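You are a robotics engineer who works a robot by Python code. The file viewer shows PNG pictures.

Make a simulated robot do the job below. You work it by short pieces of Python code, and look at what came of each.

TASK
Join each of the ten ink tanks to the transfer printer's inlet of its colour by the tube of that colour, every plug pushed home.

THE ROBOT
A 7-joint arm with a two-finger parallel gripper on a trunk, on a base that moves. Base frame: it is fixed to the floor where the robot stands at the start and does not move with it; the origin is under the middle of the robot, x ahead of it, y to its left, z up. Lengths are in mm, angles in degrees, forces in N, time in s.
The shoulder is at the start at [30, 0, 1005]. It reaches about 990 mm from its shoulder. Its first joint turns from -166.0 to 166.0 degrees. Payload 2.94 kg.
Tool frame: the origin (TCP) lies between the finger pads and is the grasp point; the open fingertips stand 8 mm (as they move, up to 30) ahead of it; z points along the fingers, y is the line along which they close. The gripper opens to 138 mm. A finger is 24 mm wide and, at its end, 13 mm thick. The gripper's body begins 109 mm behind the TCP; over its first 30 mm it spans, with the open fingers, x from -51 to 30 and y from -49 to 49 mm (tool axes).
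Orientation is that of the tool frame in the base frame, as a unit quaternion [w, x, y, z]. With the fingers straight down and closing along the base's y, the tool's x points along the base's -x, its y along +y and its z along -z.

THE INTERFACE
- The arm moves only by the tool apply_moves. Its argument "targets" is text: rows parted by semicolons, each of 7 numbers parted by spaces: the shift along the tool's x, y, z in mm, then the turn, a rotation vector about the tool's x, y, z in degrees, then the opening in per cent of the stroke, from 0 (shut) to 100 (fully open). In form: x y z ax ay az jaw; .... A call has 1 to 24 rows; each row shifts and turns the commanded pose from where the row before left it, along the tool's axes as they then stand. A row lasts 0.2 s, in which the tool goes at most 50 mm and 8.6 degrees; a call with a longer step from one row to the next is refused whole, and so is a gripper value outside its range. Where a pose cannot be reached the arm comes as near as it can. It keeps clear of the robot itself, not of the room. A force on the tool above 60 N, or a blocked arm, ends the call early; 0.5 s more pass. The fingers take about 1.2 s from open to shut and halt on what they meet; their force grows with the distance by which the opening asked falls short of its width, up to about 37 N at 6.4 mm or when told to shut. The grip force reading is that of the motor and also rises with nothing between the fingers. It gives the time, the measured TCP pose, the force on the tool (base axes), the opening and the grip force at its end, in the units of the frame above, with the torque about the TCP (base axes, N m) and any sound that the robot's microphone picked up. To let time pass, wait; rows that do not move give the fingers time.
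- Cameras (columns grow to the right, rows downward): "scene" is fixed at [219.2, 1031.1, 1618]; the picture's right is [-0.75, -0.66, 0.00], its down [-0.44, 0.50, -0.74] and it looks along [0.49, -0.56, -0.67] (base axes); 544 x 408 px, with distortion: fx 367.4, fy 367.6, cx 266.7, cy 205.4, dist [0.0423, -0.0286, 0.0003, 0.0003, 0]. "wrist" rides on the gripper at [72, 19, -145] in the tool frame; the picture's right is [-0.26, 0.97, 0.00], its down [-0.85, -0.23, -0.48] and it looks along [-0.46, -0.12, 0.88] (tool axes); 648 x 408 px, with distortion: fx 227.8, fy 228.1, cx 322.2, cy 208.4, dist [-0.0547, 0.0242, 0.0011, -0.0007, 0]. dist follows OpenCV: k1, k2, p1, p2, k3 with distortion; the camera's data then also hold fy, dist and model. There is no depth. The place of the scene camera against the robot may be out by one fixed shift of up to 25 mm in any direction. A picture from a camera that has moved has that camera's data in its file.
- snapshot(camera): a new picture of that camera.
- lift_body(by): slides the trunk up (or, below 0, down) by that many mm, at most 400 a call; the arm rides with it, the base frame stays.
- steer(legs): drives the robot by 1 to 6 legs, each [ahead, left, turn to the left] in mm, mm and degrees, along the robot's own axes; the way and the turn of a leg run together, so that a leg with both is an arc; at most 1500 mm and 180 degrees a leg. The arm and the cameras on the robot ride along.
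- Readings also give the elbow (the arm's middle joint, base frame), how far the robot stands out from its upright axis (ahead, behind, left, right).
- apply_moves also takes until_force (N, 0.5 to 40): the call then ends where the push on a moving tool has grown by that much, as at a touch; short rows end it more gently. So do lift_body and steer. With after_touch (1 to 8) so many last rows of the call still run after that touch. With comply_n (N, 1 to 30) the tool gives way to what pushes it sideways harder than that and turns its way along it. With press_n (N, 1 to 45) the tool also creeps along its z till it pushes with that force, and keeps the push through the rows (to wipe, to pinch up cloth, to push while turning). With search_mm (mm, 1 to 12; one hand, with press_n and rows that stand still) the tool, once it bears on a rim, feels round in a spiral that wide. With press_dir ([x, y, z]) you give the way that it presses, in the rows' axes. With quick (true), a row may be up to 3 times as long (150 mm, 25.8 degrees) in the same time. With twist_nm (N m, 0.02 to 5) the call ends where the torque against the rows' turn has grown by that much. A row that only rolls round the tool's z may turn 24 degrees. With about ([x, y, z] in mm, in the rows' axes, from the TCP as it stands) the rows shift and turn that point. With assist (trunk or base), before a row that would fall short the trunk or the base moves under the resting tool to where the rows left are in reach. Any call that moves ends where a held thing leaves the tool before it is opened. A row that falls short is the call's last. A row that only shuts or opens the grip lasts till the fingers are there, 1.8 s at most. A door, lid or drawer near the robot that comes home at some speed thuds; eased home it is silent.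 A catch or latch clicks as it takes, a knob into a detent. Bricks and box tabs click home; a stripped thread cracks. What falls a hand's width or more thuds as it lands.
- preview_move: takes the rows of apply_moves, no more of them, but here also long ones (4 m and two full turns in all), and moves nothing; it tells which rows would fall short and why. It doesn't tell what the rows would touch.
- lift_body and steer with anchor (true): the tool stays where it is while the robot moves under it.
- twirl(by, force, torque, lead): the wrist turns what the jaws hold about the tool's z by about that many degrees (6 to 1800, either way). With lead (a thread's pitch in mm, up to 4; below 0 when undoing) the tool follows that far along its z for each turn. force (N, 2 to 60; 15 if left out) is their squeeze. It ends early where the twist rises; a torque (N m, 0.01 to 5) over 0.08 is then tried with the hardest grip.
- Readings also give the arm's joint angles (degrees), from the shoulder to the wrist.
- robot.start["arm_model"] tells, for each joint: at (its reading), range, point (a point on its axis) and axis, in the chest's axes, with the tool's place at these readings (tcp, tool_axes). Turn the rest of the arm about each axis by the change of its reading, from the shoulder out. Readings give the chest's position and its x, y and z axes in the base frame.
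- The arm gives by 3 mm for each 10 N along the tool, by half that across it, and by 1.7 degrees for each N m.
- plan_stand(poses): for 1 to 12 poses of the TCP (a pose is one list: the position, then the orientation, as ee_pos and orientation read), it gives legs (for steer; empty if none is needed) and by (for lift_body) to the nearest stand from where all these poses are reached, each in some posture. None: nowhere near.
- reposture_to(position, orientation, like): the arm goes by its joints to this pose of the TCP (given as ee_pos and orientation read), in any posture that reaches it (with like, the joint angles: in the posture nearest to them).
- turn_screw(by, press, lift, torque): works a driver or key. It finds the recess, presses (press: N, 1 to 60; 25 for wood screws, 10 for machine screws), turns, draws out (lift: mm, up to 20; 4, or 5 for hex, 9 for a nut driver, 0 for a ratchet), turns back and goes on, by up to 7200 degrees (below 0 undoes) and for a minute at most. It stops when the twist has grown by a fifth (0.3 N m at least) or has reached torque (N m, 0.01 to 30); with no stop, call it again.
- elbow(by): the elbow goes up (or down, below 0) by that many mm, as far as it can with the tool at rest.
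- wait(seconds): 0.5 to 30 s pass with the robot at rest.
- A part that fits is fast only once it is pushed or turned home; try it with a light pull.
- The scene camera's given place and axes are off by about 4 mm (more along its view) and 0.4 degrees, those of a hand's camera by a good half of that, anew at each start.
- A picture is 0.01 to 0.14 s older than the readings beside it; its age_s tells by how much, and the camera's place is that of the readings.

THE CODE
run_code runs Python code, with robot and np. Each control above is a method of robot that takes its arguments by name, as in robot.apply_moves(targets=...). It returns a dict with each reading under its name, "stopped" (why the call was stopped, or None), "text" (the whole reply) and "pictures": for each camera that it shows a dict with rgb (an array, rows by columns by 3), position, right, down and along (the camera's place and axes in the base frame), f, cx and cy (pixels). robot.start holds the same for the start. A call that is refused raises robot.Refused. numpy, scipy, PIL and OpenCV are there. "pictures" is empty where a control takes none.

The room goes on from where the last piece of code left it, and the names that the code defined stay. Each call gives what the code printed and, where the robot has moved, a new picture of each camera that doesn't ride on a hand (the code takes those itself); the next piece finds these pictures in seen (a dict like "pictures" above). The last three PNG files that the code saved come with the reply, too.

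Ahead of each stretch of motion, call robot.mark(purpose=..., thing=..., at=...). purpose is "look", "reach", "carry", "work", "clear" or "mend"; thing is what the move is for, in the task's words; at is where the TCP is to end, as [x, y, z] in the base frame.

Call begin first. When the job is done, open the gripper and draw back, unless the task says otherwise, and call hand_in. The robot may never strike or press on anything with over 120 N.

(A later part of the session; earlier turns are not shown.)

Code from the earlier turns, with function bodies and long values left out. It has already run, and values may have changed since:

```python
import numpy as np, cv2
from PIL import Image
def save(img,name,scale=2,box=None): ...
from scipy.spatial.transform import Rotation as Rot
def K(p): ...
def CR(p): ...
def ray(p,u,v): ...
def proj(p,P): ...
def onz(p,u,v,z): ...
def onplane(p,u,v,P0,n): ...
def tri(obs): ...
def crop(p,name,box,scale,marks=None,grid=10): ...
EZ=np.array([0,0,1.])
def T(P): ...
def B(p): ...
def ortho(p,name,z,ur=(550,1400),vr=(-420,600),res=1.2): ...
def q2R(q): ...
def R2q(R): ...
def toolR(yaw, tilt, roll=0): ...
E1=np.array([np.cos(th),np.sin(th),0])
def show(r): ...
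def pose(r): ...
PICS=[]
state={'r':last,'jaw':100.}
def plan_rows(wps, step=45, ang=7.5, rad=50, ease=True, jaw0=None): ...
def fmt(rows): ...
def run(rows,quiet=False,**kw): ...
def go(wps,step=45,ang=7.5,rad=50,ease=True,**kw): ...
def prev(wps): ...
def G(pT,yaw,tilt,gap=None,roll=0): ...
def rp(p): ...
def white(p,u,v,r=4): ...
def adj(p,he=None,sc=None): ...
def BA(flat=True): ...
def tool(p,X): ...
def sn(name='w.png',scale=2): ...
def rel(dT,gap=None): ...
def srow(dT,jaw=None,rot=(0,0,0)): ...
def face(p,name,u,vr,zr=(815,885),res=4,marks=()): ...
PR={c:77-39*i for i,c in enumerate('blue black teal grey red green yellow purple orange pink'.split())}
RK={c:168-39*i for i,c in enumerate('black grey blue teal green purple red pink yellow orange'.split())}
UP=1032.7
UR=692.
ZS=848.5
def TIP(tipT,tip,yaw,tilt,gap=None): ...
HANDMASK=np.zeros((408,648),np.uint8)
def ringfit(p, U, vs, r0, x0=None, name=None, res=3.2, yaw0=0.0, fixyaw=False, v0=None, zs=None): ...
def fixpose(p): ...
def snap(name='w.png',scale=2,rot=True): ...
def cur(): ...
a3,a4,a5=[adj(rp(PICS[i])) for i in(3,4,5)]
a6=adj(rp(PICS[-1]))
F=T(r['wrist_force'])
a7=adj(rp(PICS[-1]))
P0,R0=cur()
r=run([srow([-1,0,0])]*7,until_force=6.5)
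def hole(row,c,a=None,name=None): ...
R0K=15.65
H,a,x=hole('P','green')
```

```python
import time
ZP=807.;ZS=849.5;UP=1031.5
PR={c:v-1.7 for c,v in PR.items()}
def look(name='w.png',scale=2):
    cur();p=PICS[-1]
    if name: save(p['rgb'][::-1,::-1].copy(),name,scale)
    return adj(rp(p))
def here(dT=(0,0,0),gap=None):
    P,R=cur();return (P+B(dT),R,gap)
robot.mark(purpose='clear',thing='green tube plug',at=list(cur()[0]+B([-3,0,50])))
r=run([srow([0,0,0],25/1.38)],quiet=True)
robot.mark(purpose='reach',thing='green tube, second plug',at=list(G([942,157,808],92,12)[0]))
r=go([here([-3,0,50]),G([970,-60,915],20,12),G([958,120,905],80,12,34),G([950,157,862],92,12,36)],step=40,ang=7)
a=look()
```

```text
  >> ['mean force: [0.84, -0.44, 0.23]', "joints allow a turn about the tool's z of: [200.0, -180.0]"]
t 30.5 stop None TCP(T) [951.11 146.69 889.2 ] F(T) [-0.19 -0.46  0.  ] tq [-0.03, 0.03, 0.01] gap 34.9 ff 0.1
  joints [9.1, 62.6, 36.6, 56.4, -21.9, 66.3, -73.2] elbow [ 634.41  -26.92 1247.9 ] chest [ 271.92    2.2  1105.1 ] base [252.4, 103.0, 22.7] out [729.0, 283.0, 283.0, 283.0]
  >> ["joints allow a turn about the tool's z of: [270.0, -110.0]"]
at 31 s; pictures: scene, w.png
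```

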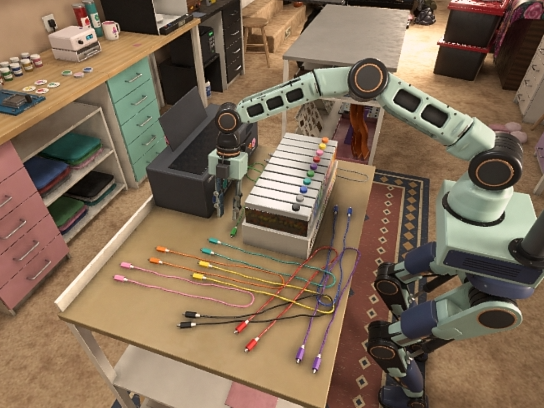

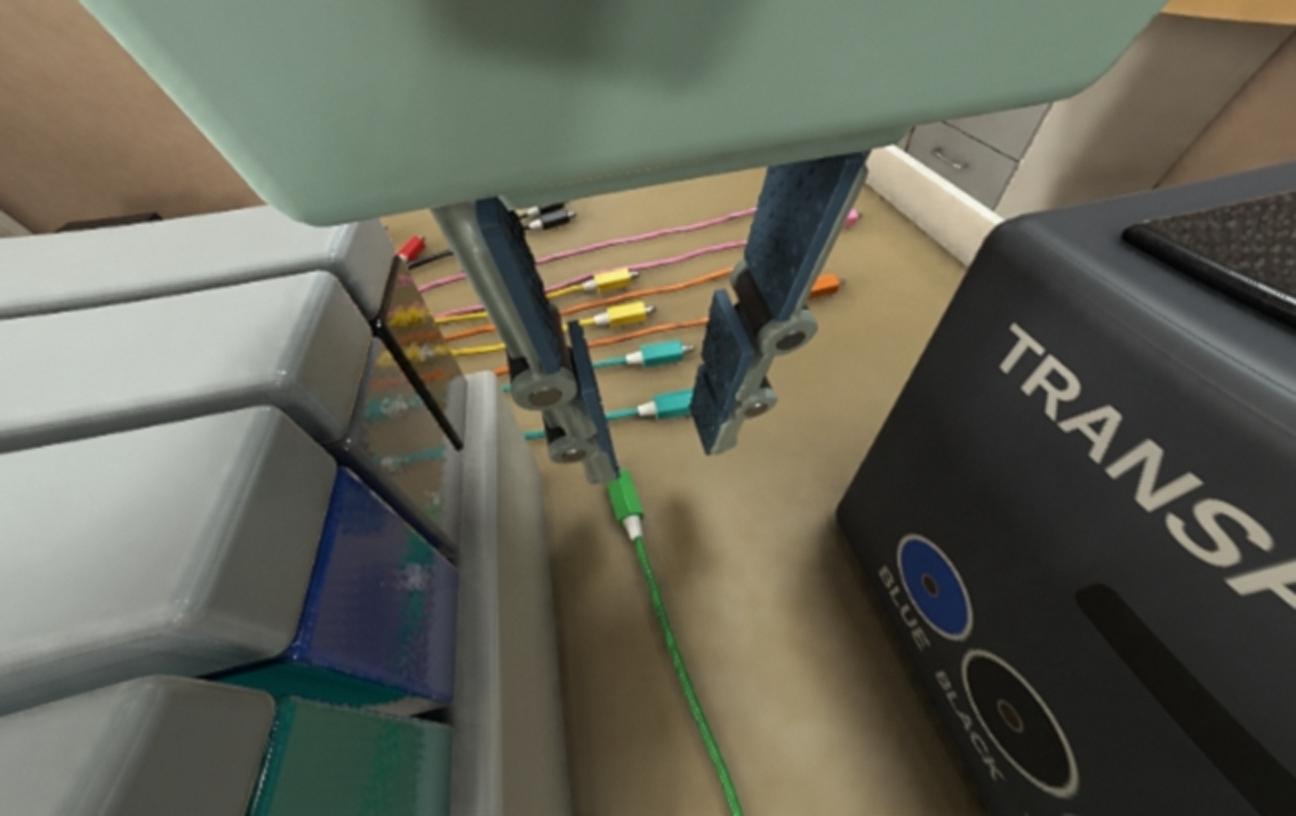

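```python
def plugpts(c,yaw,z=None):
    # c: table (u,v) of the body's rear face centre; gives point clouds of body, boot and tip
    z=ZP if z is None else z;y=np.radians(yaw);f=np.array([np.cos(y),np.sin(y),0]);l=np.array([-np.sin(y),np.cos(y),0]);O=np.array([c[0],c[1],z])
    an=np.linspace(0,2*np.pi,16,endpoint=False);ring=np.outer(np.cos(an),l)+np.outer(np.sin(an),EZ)
    return [B(np.vstack([O+f*s+ring*r for s,r in sp])) for sp in (((0,7.4),(27,7.4)),((0,4.6),(-9.5,3.1)),((27,2.8),(36,2.8)))]
def findplug(a,c,yaw,name='b.png',rng=6,mask=True):
    S=4;ctr=proj(a,B([c[0]+9*np.cos(np.radians(yaw)),c[1]+9*np.sin(np.radians(yaw)),ZP]));h=48
    x0,y0=int(np.clip(ctr[0]-h,0,a['rgb'].shape[1]-2*h)),int(np.clip(ctr[1]-h,0,a['rgb'].shape[0]-2*h))
    im=cv2.resize(a['rgb'][y0:y0+2*h,x0:x0+2*h],None,fx=S,fy=S,interpolation=cv2.INTER_CUBIC)
    fl=im.astype(float)+8;ch=np.log(fl);mean=ch.mean(2,keepdims=True);feat=np.dstack([(ch-mean)*3,mean*.9])
    hm=cv2.resize(HANDMASK[y0:y0+2*h,x0:x0+2*h],None,fx=S,fy=S,interpolation=cv2.INTER_NEAREST)>0 if mask else np.zeros(im.shape[:2],bool)
    def polys(x): return [cv2.convexHull((((proj(a,P)-[x0,y0]+.5)*S-.5)*16).astype(np.int32)) for P in plugpts(x[:2],x[2])]
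    def masks(x):
        M=np.zeros(im.shape[:2],np.uint8);pl=polys(x)
        front=(T(a['position'])[:2]-x[:2])@[np.cos(np.radians(x[2])),np.sin(np.radians(x[2]))]>0
        for k in ((1,0) if front else (0,1)): cv2.fillConvexPoly(M,pl[k],k+1,shift=4)
        return M
    ker=np.ones((15,15),np.uint8)
    def score(x):
        M=masks(x);out=(cv2.dilate(M,ker)>0)&(M==0)&~hm;b=(M==1)&~hm;w=(M==2)&~hm
        if b.sum()<50 or w.sum()<20 or out.sum()<20: return 0
        fb,fw,fo=feat[b].mean(0),feat[w].mean(0),feat[out].mean(0)
        return np.linalg.norm(fb-fo)+np.linalg.norm(fw-fo)*.7+np.linalg.norm(fw-fb)*.5
    best=max(((score(np.array([c[0]+du,c[1]+dv,yaw])),du,dv) for du in np.arange(-rng,rng+1,2.) for dv in np.arange(-rng,rng+1,2.)))
    x=np.array([c[0]+best[1],c[1]+best[2],yaw]);sc=best[0]
    for st in (1.5,1,.5,.25):
        imp=True
        while imp:
            imp=False
            for d in ((1,0,0),(0,1,0),(0,0,3)):
                for sg in(1,-1):
                    y=x+np.array(d)*sg*st;s=score(y)
                    if s>sc+1e-6: x,sc,imp=y,s,True
    if name:
        o=cv2.resize(im,None,fx=2,fy=2,interpolation=cv2.INTER_CUBIC)
        for pl in polys(x): cv2.polylines(o,[pl*2+8],True,(0,255,255),1,cv2.LINE_AA,shift=4)
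        Image.fromarray(o).save(name)
    print('plug rear',x,'score %.2f'%sc);return x
pl=findplug(a,(936,148),94)
print('tank back',T(onz(a,166,203,964)),T(onz(a,181,137,964)),'base back',T(onz(a,246,188,883)))
crop(a,'a.png',(100,90,300,300),5,marks=proj(a,[B([885,v,964]) for v in(100,140,180)]+[B([893,v,883]) for v in(100,140,180)]))
```

```text
plug rear [935.5  148.25  94.75] score 2.52
tank back [893.01 101.82 964.  ] [890.6  139.74 964.  ] base back [892.14 186.43 883.  ]
at 31 s; pictures: b.png, a.png
```

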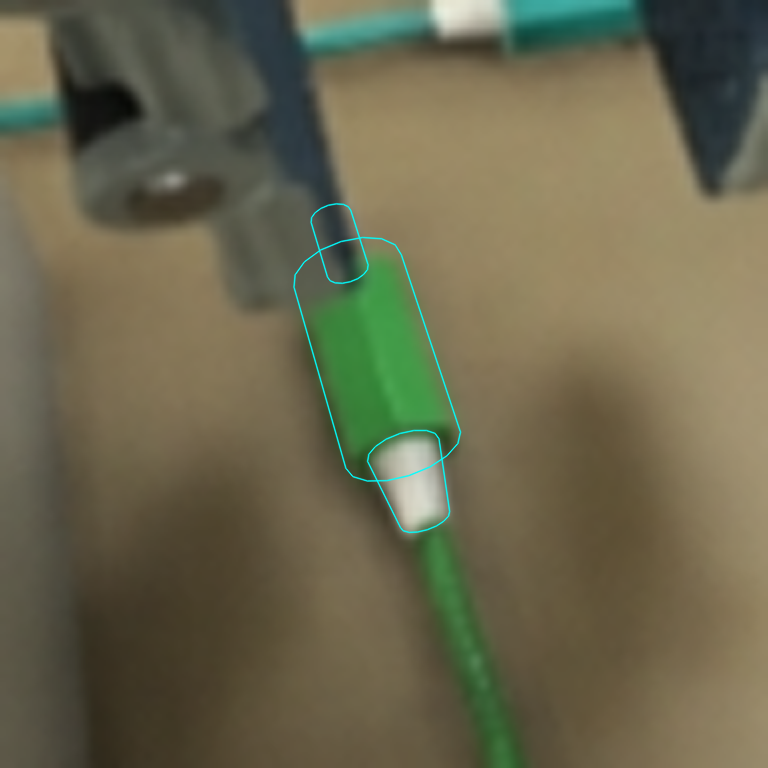

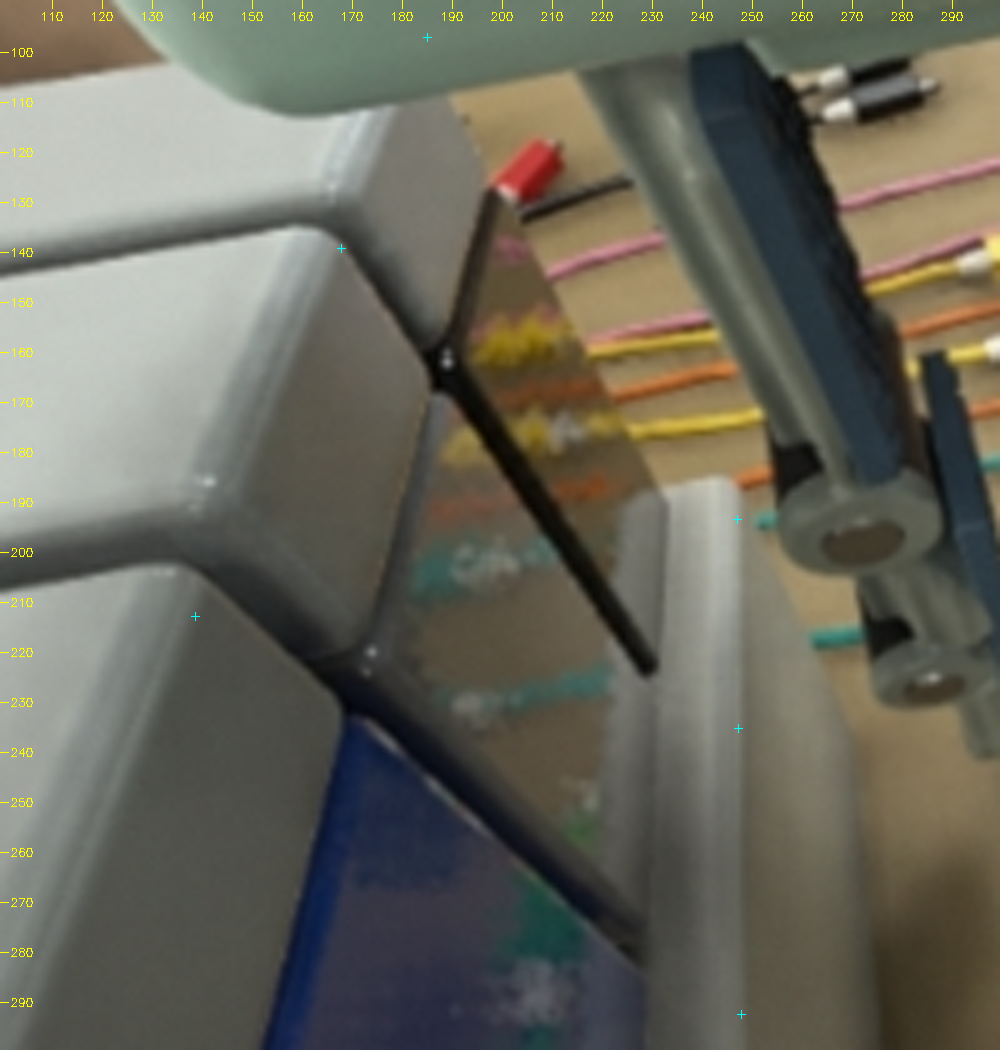

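```python
def fvec(yaw): return np.array([np.cos(np.radians(yaw)),np.sin(np.radians(yaw)),0])
def grasp_pose(pl,tilt,side=0.,yaw=None,ahead=9.5,dz=0.):
    yaw=pl[2] if yaw is None else yaw;R=toolR(yaw,tilt);t=np.radians(tilt)
    zt=801+30*np.cos(t)+12*np.sin(t)+1.7+dz
    zg=(zt-ZP)/np.cos(t)
    g=np.array([pl[0],pl[1],ZP])+fvec(pl[2])*ahead+fvec(yaw+90)*(side+1.2)
    return B(g)-R[:,2]*zg,R
def grasp(pl,tilt,gap=None,name='b.png',**kw):
    P,R=grasp_pose(pl,tilt,**kw)
    rows=plan_rows([(P+EZ*20,R,gap),(P,R,None)],step=22,rad=10)
    r=run(rows+[[0,0,0,0,0,0,0]])
    a=look(None);print('grasp err',T(a['P']-P))
    return inhand(a,tilt,name)
HELD={}
def inhand(a,tilt,name='b.png'):
    R=a['R'];f=R@toolR(0,tilt).T@E1;fT=T(f);yaw=np.degrees(np.arctan2(fT[1],fT[0]))
    g=a['P']+R[:,2]*(a['P'][2]-ZP)/-R[2,2]-R[:,1]*1.5
    pl=findplug(a,(T(g)-fvec(yaw)*9.5)[:2],yaw,name=name,rng=2,mask=False)
    front=tool(a,B([pl[0],pl[1],806.6])+f*27);print('front in tool',front,'yaw diff',pl[2]-yaw)
    HELD.update(tilt=tilt,front=np.array([front[0],-1.1,front[2]]));return a
print('first grasp:');inhand(a3,12,None)
a=grasp(pl,12,gap=38,side=-7.5)
```

```text
first grasp:
plug rear [981.03 152.13  81.98] score 1.78
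front in tool [-17.05  -2.    32.29] yaw diff -6.75
t 32.4 stop None TCP(T) [943.03 153.4  835.  ] F(T) [ 0.56 -0.22  1.9 ] tq [0.0, -0.04, 0.01] gap 14.4 ff 37.0
  joints [9.2, 65.8, 35.8, 59.8, -23.2, 60.1, -75.4] elbow [ 640.81  -30.58 1225.9 ] chest [ 271.7     2.18 1105.2 ] base [252.4, 103.0, 22.7] out [722.0, 283.0, 283.0, 283.0]
  >> ["joints allow a turn about the tool's z of: [280.0, -110.0]"]
grasp err [2.17 1.92 0.6 ]
plug rear [946.62 148.37  88.77] score 2.25
front in tool [-14.28  -2.27  32.19] yaw diff -6.0
at 32 s; pictures: scene, b.png
```

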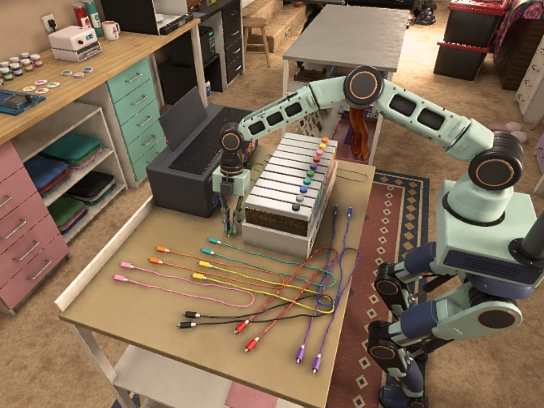

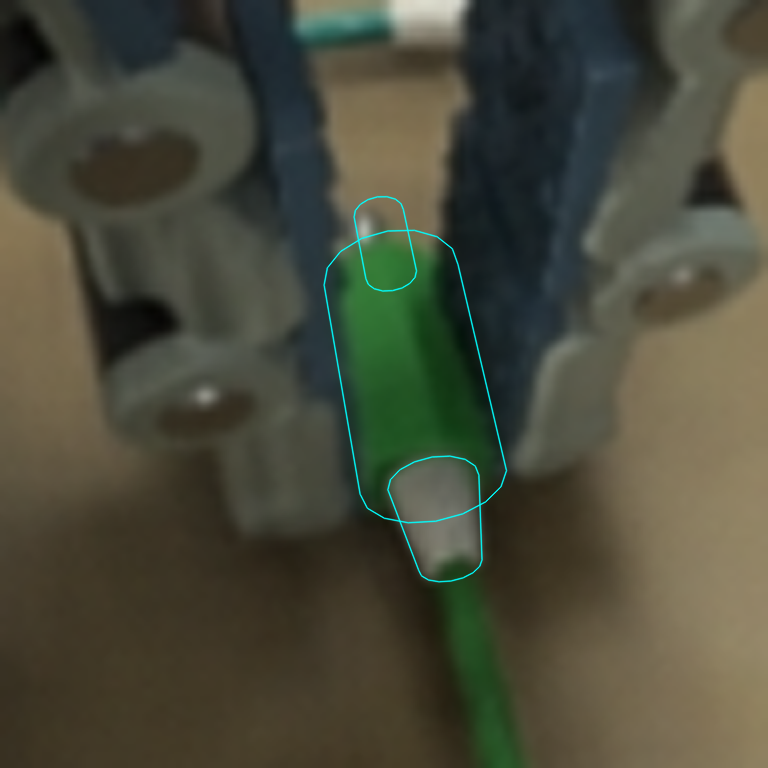

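```python
def FR(frontT,yaw=0,tilt=None,gap=None):
    return TIP(frontT,HELD['front'],yaw,HELD['tilt'] if tilt is None else tilt,gap)
wps=[G([952,152,890],92,12),G([958,-60,925],90,12),G([950,-245,915],90,12),G([800,-262,890],90,12),G([660,-255,885],75,12)]
prev(wps+[G([640,-100,885],30,12),FR([UR-17,RK['green'],ZS])])
robot.mark(purpose='carry',thing='green tube plug to the green tank',at=list(FR([UR-17,RK['green'],ZS])[0]))
r=go(wps,step=35,ang=6)
a=look()
```

```text
preview: would fall short: row 3 (row 3: the arm is stretched; short by 24.0 mm and 0.0 degrees; another posture of the arm reaches the last pose; with assist the robot looks for a place from which the rows are in reach)
t 37.5 stop None TCP(T) [ 655.93 -259.83  910.4 ] F(T) [ 0.24 -0.21  0.2 ] tq [-0.01, -0.04, -0.01] gap 14.0 ff 36.9
  joints [75.5, 34.0, 40.7, 108.9, -14.3, 49.9, -103.6] elbow [ 382.3  -206.98 1390.1 ] chest [ 271.91    2.42 1105.1 ] base [252.4, 103.0, 22.7] out [428.0, 283.0, 283.0, 383.0]
  >> ["joints allow a turn about the tool's z of: [340.0, -110.0]"]
at 37 s; pictures: scene, w.png
```

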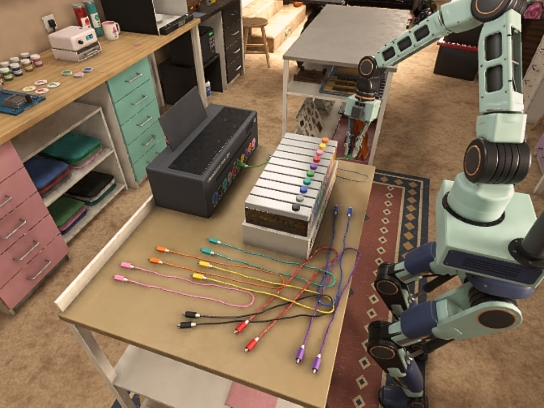

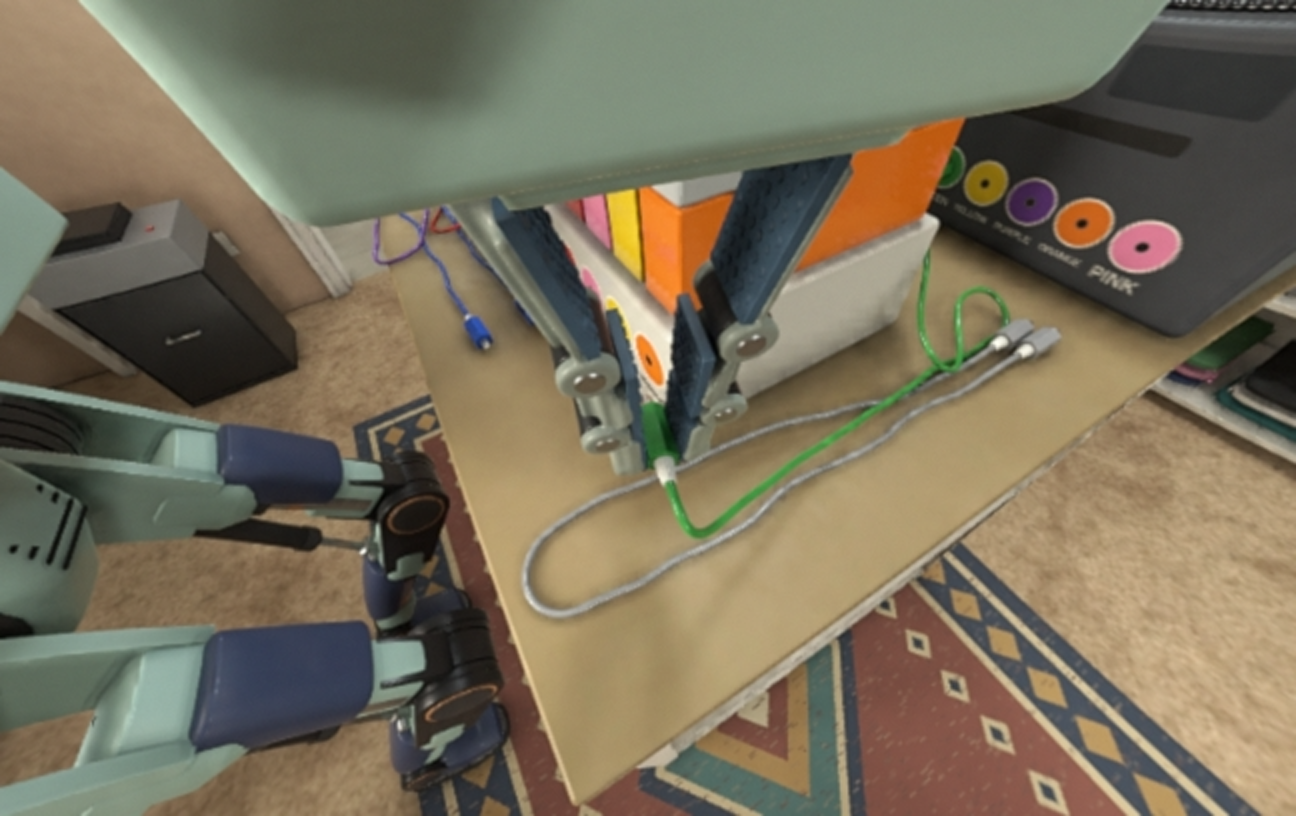

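```python
def reach_ok(wps):
    P0,R0=cur();rows=[]
    for p,R,g in wps:
        R=R0 if R is None else R
        rows.append(list(R0.T@(np.array(p)-P0))+list(np.degrees(Rot.from_matrix(R0.T@R).as_rotvec()))+[state['jaw']]);P0,R0=np.array(p),R
    t=robot.preview_move(targets=fmt(rows))['text']
    if 'every row is in reach' not in t: raise RuntimeError(t)
def go(wps,step=45,ang=7.5,rad=50,ease=True,**kw):
    reach_ok(wps);return run(plan_rows(wps,step,ang,rad,ease),**kw)
r=go([G([642,-190,880],50,12),G([645,-75,872],15,12)],step=30,ang=6)
a=look()
```

```text
t 40.2 stop None TCP(T) [641.23 -78.64 897.6 ] F(T) [ 0.91 -0.15 -0.2 ] tq [-0.03, -0.01, 0.03] gap 14.0 ff 36.5
  joints [47.9, 12.1, 30.6, 140.4, 0.7, 19.1, -33.3] elbow [ 385.86  -63.9  1448.5 ] chest [ 271.96    2.29 1105.1 ] base [252.4, 103.0, 22.7] out [396.0, 283.0, 283.0, 283.0]
  >> ["joints allow a turn about the tool's z of: [270.0, -200.0]"]
at 40 s; pictures: scene, w.png
```

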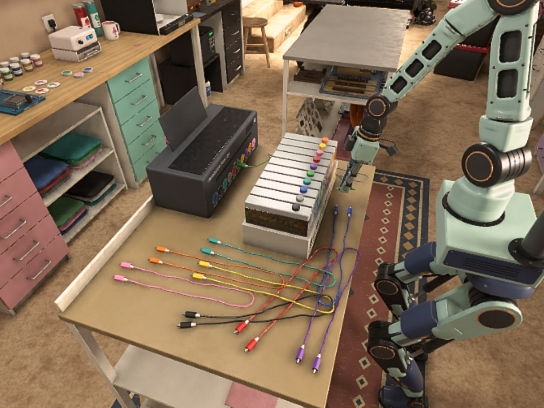

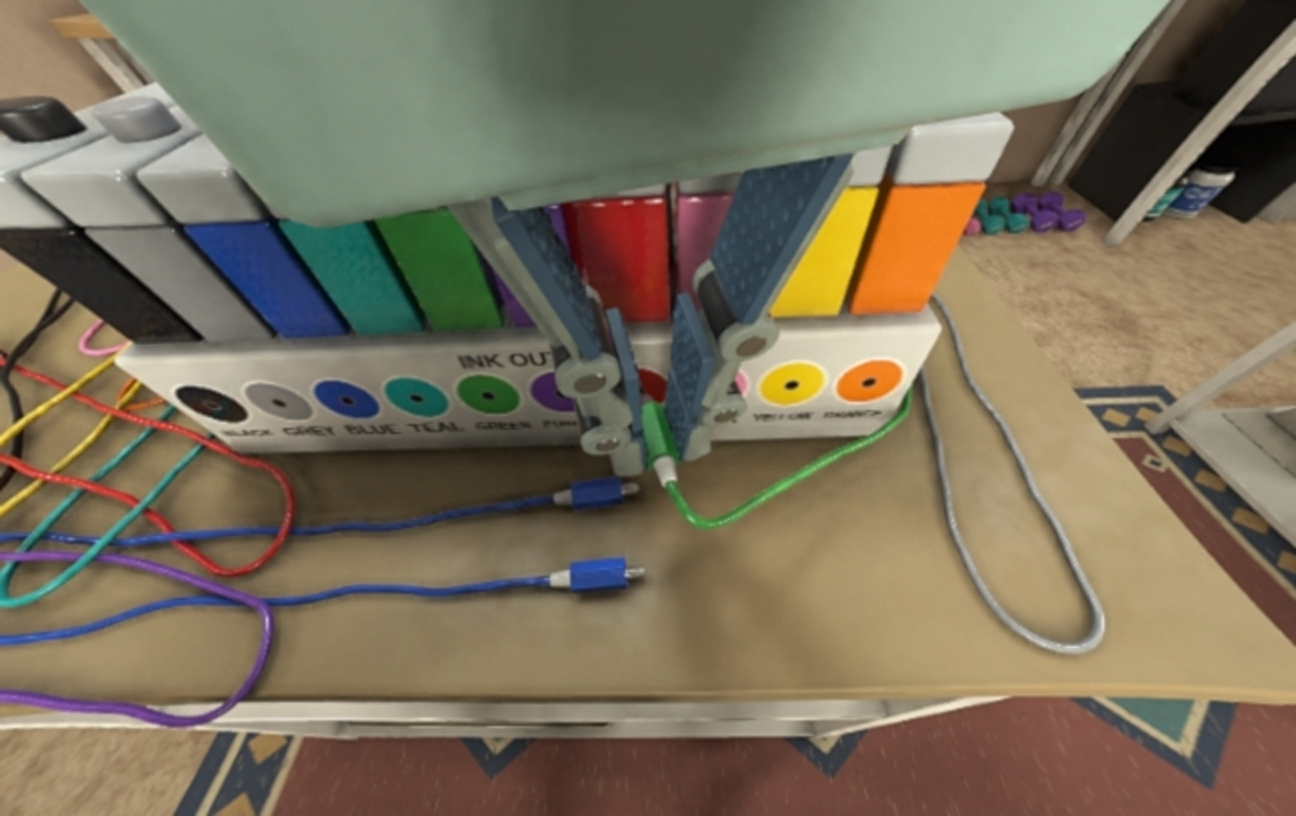

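```python
H,a,x=hole('R','green',name='a.png')
tgt=T(H)
r=go([FR(tgt+[-22,-30,8],3),FR(tgt+[-17,0,0])],step=15,until_force=4)
H,a,x=hole('R','green');print('want',HELD['front'])
look()
```

```text
ringfit [ 0.54 -3.04  0.78  0.18 15.69  0.28] sd [0.05 0.06 0.06 0.03 0.03 0.03] n 331 mad 0.18108381786707461
hole T [692.54   8.96 850.28] in tool [-59.21  71.71  60.71]
t 44.3 stop None TCP(T) [655.42   7.74 878.3 ] F(T) [-0.06 -0.41 -0.2 ] tq [-0.03, -0.04, 0.03] gap 14.0 ff 37.1
  joints [11.0, 13.6, 12.5, 141.7, -14.5, 13.5, 15.3] elbow [ 421.06  -12.01 1446.5 ] chest [ 271.96    2.29 1105.1 ] base [252.4, 103.0, 22.7] out [407.0, 283.0, 283.0, 283.0]
  >> ["joints allow a turn about the tool's z of: [240.0, -240.0]"]
ringfit [ 0.54 -3.04  0.78  0.18 15.69  0.28] sd [0.05 0.06 0.06 0.03 0.03 0.03] n 331 mad 0.18108381786707461
hole T [692.54   8.96 850.28] in tool [-59.21  71.71  60.71]
want [-14.28  -1.1   32.19]
at 44 s; pictures: scene, a.png, w.png
```

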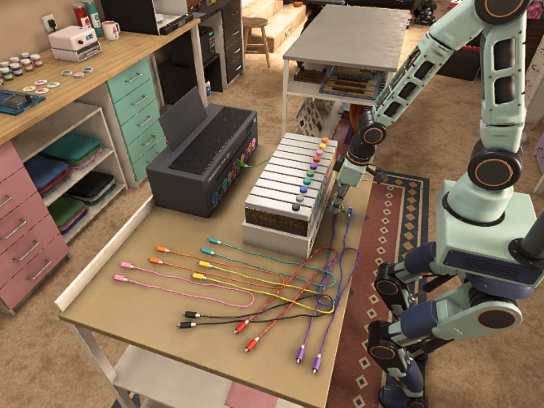

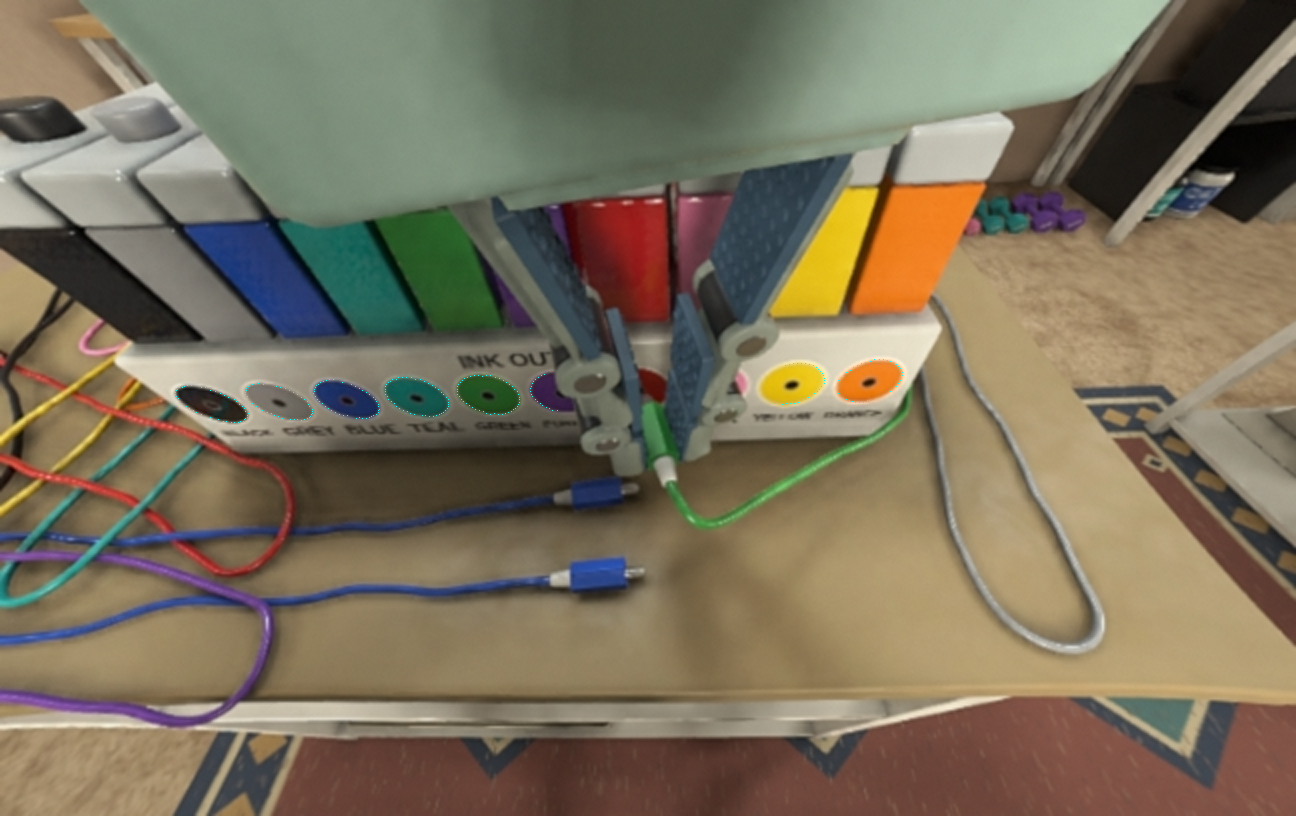

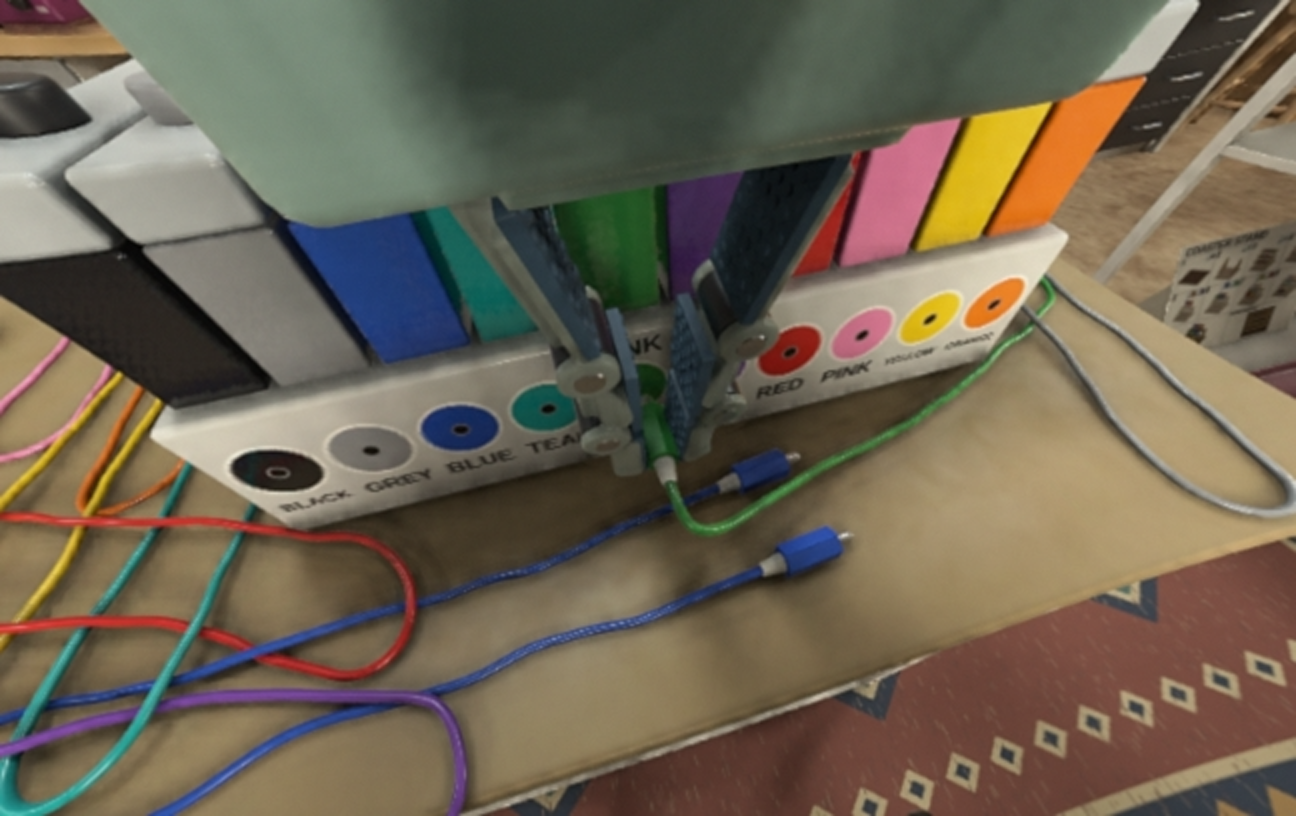

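```python
RK={c:v-3 for c,v in RK.items()};UR=692.5
def hole(row,c,a=None,name=None):
    a=look(None) if a is None else a
    U,D=(UP,PR) if row=='P' else (UR,RK)
    x=ringfit(a,U,list(D.values()),15.65,v0=D[c],name=name);H=B([U+x[0],D[c]+x[1],ZS+x[2]])
    d=T(a['R']@(tool(a,H)-HELD['front']));print('hole T',T(H),'in tool',tool(a,H),'to go',d);return H,a,d
def insert(row,c,force=18):
    H,a,d=hole(row,c)
    assert abs(d[1])<7 and abs(d[2])<7 and 11<d[0]<30,d
    robot.mark(purpose='work',thing='%s tube plug into the %s'%(c,'printer inlet' if row=='P' else 'tank outlet'),at=list(cur()[0]+B(d)))
    f=d[0]-6
    r=run([srow([(d[0]-11)*.6,d[1],d[2]]),srow([(d[0]-11)*.4,0,0]),srow([2.5,0,0]),srow([2.5,0,0])],quiet=True)
    snapd='snap' in r['text'];print('F',T(r['wrist_force']))
    H,a,d=hole(row,c)
    return home(row,c,force,snapd) if d[0]<8.5 else print('NOT IN THE HOLE')
def home(row,c,force=18,snapd=False):
    r=run([srow([0,0,0])]*6,quiet=True,press_n=force,press_dir=list(cur()[1].T@E1));snapd|='snap' in r['text']
    F=T(r['wrist_force']);print('F',F,'snap',snapd);H,a,d0=hole(row,c)
    if not snapd: print('NO SNAP');return False
    r=run([srow([-1.5,0,0])]*14,quiet=True,until_force=float(-F[0]+3.5));print('pull F',T(r['wrist_force']),r['stopped'] is not None)
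    H,a,d=hole(row,c);ok=bool(r['stopped']) and abs(d[0]-d0[0])<1
    print('HELD' if ok else 'CHECK');return ok
def run(rows,quiet=False,**kw):
    for i in range(0,len(rows),24):
        r=robot.apply_moves(targets=fmt(rows[i:i+24]),**kw);state['r']=r;state['jaw']=rows[i:i+24][-1][6]
        ex=[l[:110] for l in r['text'].split('\n') if l.split(':')[0] not in ('clock','ee_pos','orientation','wrist_force','torque','finger_gap','finger_force','joint angles','elbow','trunk travel left (down, up)','robot x, y, heading','stands out','chest position','chest axes',"joints allow a turn about the tool's z of",'mean force')]
        if ex: print('  >>',ex)
        if r['stopped']: break
    if not quiet: show(r)
    return r
ok=insert('R','green');a=look()
```

```text
ringfit [-1.11  1.14  0.41  0.12 15.76  0.19] sd [0.05 0.06 0.06 0.03 0.03 0.03] n 340 mad 0.1803475737211313
hole T [691.39  10.14 849.91] in tool [-29.53   0.77  36.07] to go [15.73  1.85 -0.65]
F [-2.69  1.09  0.5 ]
ringfit [-0.59  0.9   0.4   0.09 15.77  0.16] sd [0.04 0.06 0.06 0.03 0.03 0.03] n 345 mad 0.1692725393419714
hole T [691.91   9.9  849.9 ] in tool [-21.81  -2.92  33.66] to go [ 7.67 -1.82  0.12]
  >> ['heard: snap']
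F [-14.72   2.28   4.3 ] snap True
ringfit [-0.04  0.86 -0.01  0.13 15.76  0.13] sd [0.04 0.06 0.06 0.02 0.03 0.03] n 348 mad 0.18886627726691965
hole T [692.46   9.86 849.49] in tool [-14.03  -2.81  32.13] to go [-0.26 -1.71  0.02]
  >> ['heard: pop']
pull F [-0.48 -0.13 -1.1 ] False
ringfit [-1.01  1.38  0.14  0.05 15.78  0.15] sd [0.05 0.06 0.06 0.03 0.03 0.03] n 332 mad 0.17192987358175585
hole T [691.49  10.38 849.64] in tool [-26.68  -1.91  34.85] to go [12.68 -0.81  0.  ]
CHECK
at 50 s; pictures: scene, w.png
```

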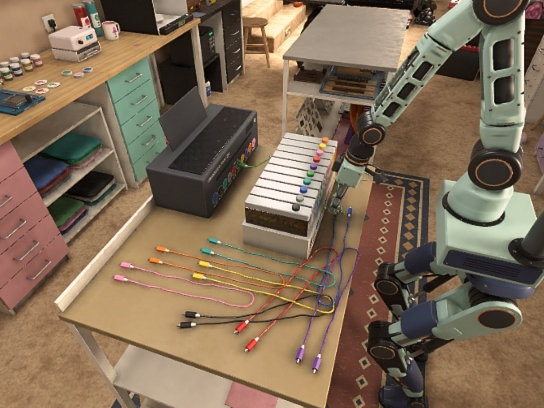

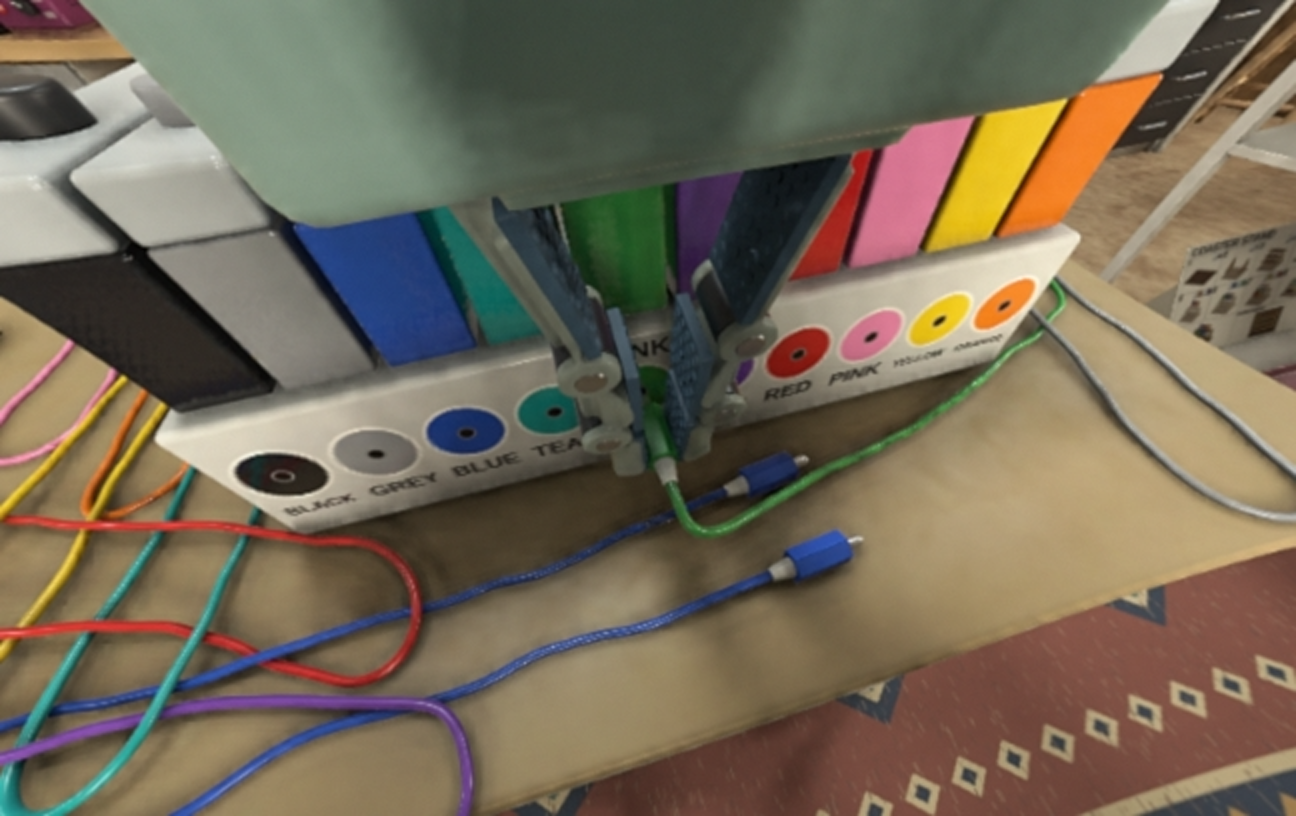

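```python
HELD['front'][1]=-2.5
def home(row,c,force=18,snapd=False,pull=True):
    r=run([srow([0,0,0])]*6,quiet=True,press_n=force,press_dir=list(cur()[1].T@E1));snapd|='snap' in r['text']
    F=T(r['wrist_force']);print('F',F,'snap',snapd);H,a,d0=hole(row,c)
    if not snapd: print('NO SNAP');return False
    return F,d0
res=insert('R','green')
F,d0=res
b=-F[0]*.5
r=run([srow([-b/2,0,0])]*2+[srow([0,0,0])]*3,quiet=True);print(b,T(r['wrist_force']),[l for l in r['text'].split('\n') if 'mean' in l],r.get('mean force'))
H,a,d=hole('R','green')
```

```text
ringfit [-1.01  1.38  0.14  0.05 15.78  0.15] sd [0.05 0.06 0.06 0.03 0.03 0.03] n 332 mad 0.17192987358175585
hole T [691.49  10.38 849.64] in tool [-26.68  -1.91  34.85] to go [12.68  0.59  0.  ]
F [-3.31 -0.71  0.3 ]
ringfit [-0.53  1.39  0.14  0.05 15.78  0.17] sd [0.05 0.06 0.06 0.02 0.03 0.03] n 339 mad 0.15721782249658744
hole T [691.97  10.39 849.64] in tool [-21.5   -2.81  34.02] to go [ 7.44 -0.32 -0.3 ]
  >> ['heard: snap']
F [-14.61   0.94   4.7 ] snap True
ringfit [-1.03  0.77 -0.82 -0.02 15.75  0.11] sd [0.04 0.06 0.06 0.02 0.03 0.03] n 353 mad 0.19471855624019163
hole T [691.47   9.77 848.68] in tool [-13.96  -2.73  32.29] to go [-0.29 -0.23 -0.15]
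7.30552295409577 [-4.11 -1.9  -0.1 ] ['mean force: [-3.1, -1.87, 0.46]'] [-3.1, -1.87, 0.46]
ringfit [-1.13  1.85  0.36  0.19 15.78  0.24] sd [0.04 0.06 0.06 0.02 0.03 0.03] n 347 mad 0.1738054394740072
hole T [691.37  10.85 849.86] in tool [-13.95  -2.76  32.25] to go [-0.32 -0.26 -0.12]
at 54 s; pictures: scene
```

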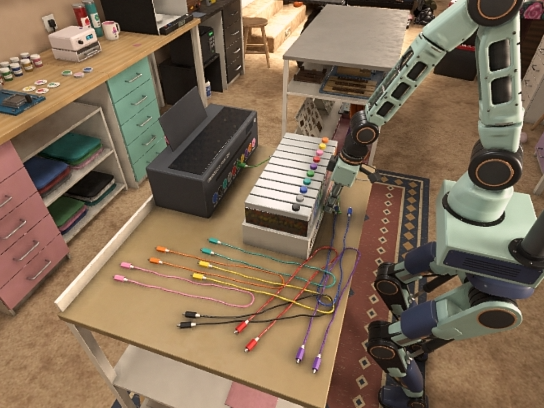

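```python
r=run([srow([-2,0,0])]*2+[srow([0,0,0])]*3,quiet=True);print(T(r['wrist_force']),T(r['mean force']))
H,a,d=hole('R','green')
```

```text
[ 2.2  -1.75 -0.3 ] [ 2.4  -1.29 -0.91]
ringfit [ 0.39  1.91  0.59  0.19 15.79  0.22] sd [0.04 0.06 0.06 0.02 0.02 0.03] n 345 mad 0.15258092389013633
hole T [692.89  10.91 850.09] in tool [-14.01  -2.73  32.28] to go [-0.25 -0.23 -0.14]
at 55 s; pictures: scene
```

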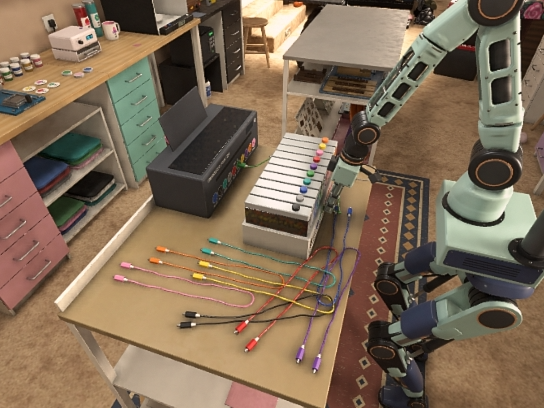

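```python
def pulltest(row,c,F,d0):
    b=-F[0]*.66+1.7
    r=run([srow([-b/3,0,0])]*3+[srow([0,0,0])]*3,quiet=True);Fm=T(r['mean force']);print('pull',b,Fm)
    if Fm[0]<1.2 and 'pop' not in r['text']:
        b=(2.5-Fm[0])*.66;r=run([srow([-b,0,0])]+[srow([0,0,0])]*3,quiet=True);Fm=T(r['mean force']);print('pull more',b,Fm)
    H,a,d=hole(row,c);ok='pop' not in r['text'] and abs(d[0]-d0[0])<.8 and Fm[0]>1
    print('HELD' if ok else 'CHECK');return ok
def release(c,gap=24):
    robot.mark(purpose='clear',thing='%s tube plug'%c,at=list(cur()[0]+B([-3,0,45])))
    return run([srow([1,0,0],gap/1.38)],quiet=True) if False else run([srow([0,0,0],gap/1.38)],quiet=True)
pb=findplug(adj(rp(PICS[-1])),(612,-32),-88,name=None);pb2=findplug(adj(rp(PICS[-1])),(656,-28),-84,name=None)
release('green')
robot.mark(purpose='reach',thing='blue tube plug',at=list(grasp_pose(pb,12)[0]))
r=go([here([-3,0,42]),G([630,-10,905],-40,12,28),G([612,-40,868],-88,12,28)],step=30,ang=7)
a=look()
```

```text
plug rear [613.5  -33.25 -85.  ] score 3.68
plug rear [657.5 -29.5 -81. ] score 2.88
t 59.0 stop None TCP(T) [610.42 -36.64 892.6 ] F(T) [ 0.93  0.16 -0.3 ] tq [-0.02, 0.0, 0.0] gap 28.0 ff 0.1
  joints [-1.2, 12.2, 1.8, 139.3, -24.8, 31.3, 113.3] elbow [ 410.8     7.45 1447.8 ] chest [ 272.68    1.67 1104.  ] base [252.4, 103.0, 22.7] out [388.0, 283.0, 283.0, 283.0]
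at 59 s; pictures: scene, w.png
```

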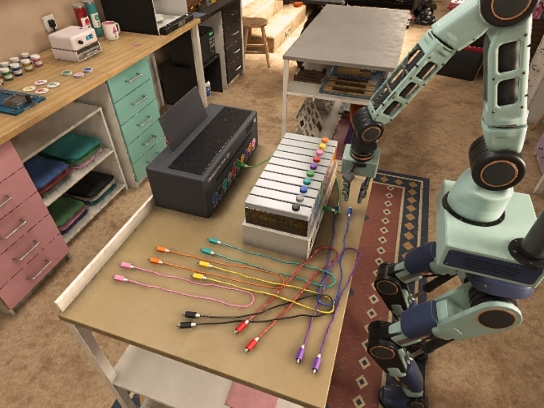

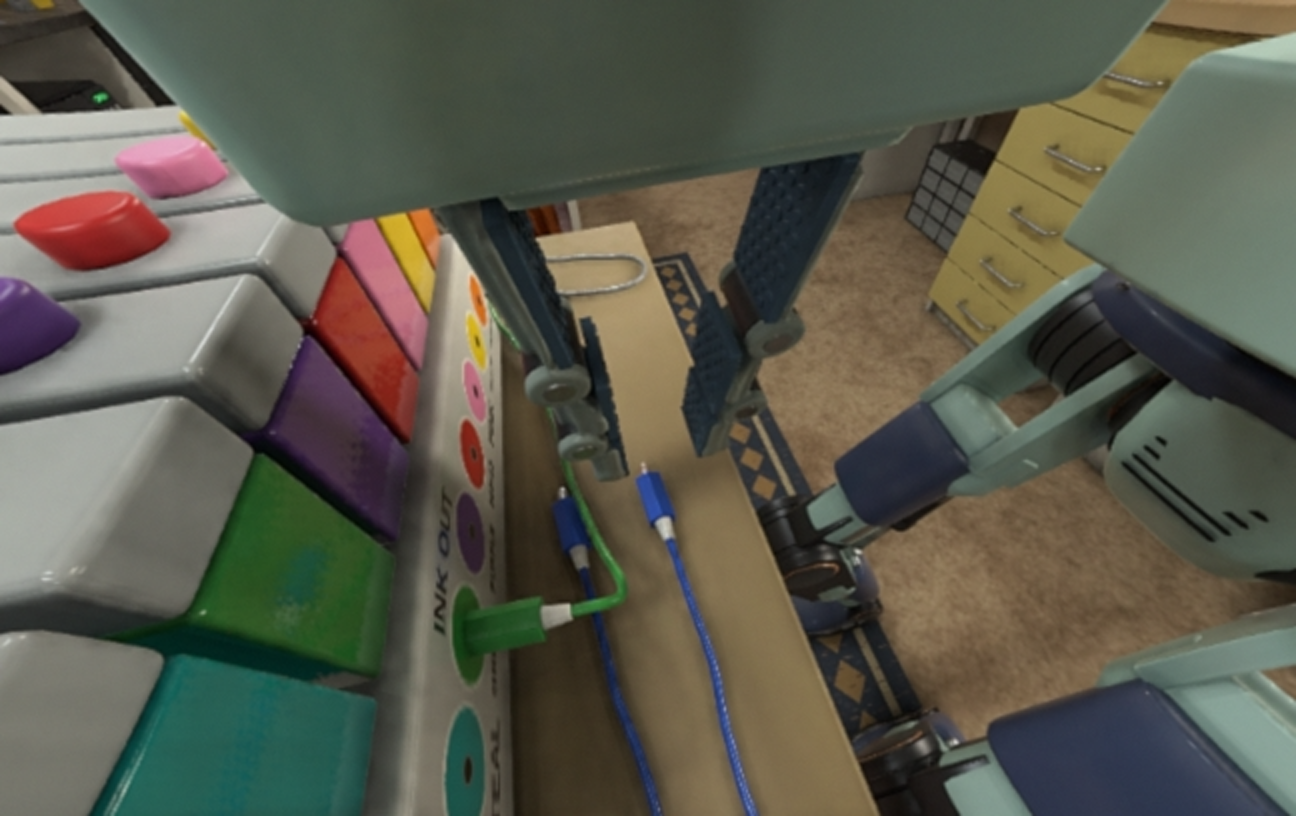

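```python
print(len(PICS));print([ (i,np.round(T(p['position'])).tolist()) for i,p in enumerate(PICS)])
def ortho(p,name,z,ur=(550,1400),vr=(-420,600),res=1.2,g=50):
    us=np.arange(ur[1],ur[0],-1/res);vs=np.arange(vr[1],vr[0],-1/res)
    Vv,U=np.meshgrid(vs,us)
    P=B(np.stack([U.ravel(),Vv.ravel(),np.full(U.size,z)],1))
    c=(P-p['position'])@CR(p);bad=(c[:,2]<1)|(np.hypot(c[:,0],c[:,1])>2.2*c[:,2])
    uv=proj(p,P);uv[bad]=-10;uv=uv.astype(np.float32).reshape(U.shape+(2,))
    im=cv2.remap(p['rgb'],uv[...,0],uv[...,1],cv2.INTER_CUBIC)
    for u in range((ur[0]//g+1)*g,ur[1],g):
        y=int((ur[1]-u)*res);cv2.line(im,(0,y),(10,y),(255,255,0),1);cv2.putText(im,str(u),(12,y+4),0,.4,(255,255,0),1)
    for v in range((vr[0]//g+1)*g,vr[1],g):
        x=int((vr[1]-v)*res);cv2.line(im,(x,0),(x,10),(255,255,0),1);cv2.putText(im,str(v),(x-12,22),0,.4,(255,255,0),1)
    if name: Image.fromarray(im).save(name)
    return im
ortho(adj(rp(PICS[0])),'a.png',804,(550,830),(90,480),3.5,20);
i=[k for k,p in enumerate(PICS) if abs(T(p['position'])[1]+85)<25 and T(p['position'])[0]<600][0]
ortho(adj(rp(PICS[i])),'b.png',804,(550,830),(60,450),3.5,20);
ortho(adj(rp(PICS[-2])),'c.png',804,(550,830),(60,450),3.5,20);
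```

```text
26
[(0, [678.0, 200.0, 1193.0]), (1, [973.0, 50.0, 1060.0]), (2, [958.0, 57.0, 988.0]), (3, [958.0, 55.0, 961.0]), (4, [891.0, -96.0, 1002.0]), (5, [903.0, -99.0, 1005.0]), (6, [903.0, -99.0, 1005.0]), (7, [912.0, -98.0, 1008.0]), (8, [908.0, -98.0, 1005.0]), (9, [908.0, -98.0, 1005.0]), (10, [905.0, -97.0, 1003.0]), (11, [905.0, -96.0, 1005.0]), (12, [935.0, 47.0, 1015.0]), (13, [932.0, 52.0, 961.0]), (14, [612.0, -350.0, 1039.0]), (15, [540.0, -86.0, 1024.0]), (16, [555.0, 29.0, 1006.0]), (17, [563.0, 32.0, 1005.0]), (18, [575.0, 32.0, 1007.0]), (19, [557.0, 31.0, 1005.0]), (20, [564.0, 32.0, 1006.0]), (21, [573.0, 32.0, 1006.0]), (22, [571.0, 33.0, 1006.0]), (23, [572.0, 33.0, 1005.0]), (24, [569.0, 33.0, 1006.0]), (25, [628.0, 66.0, 1020.0])]
at 59 s; pictures: a.png, b.png, c.png
```

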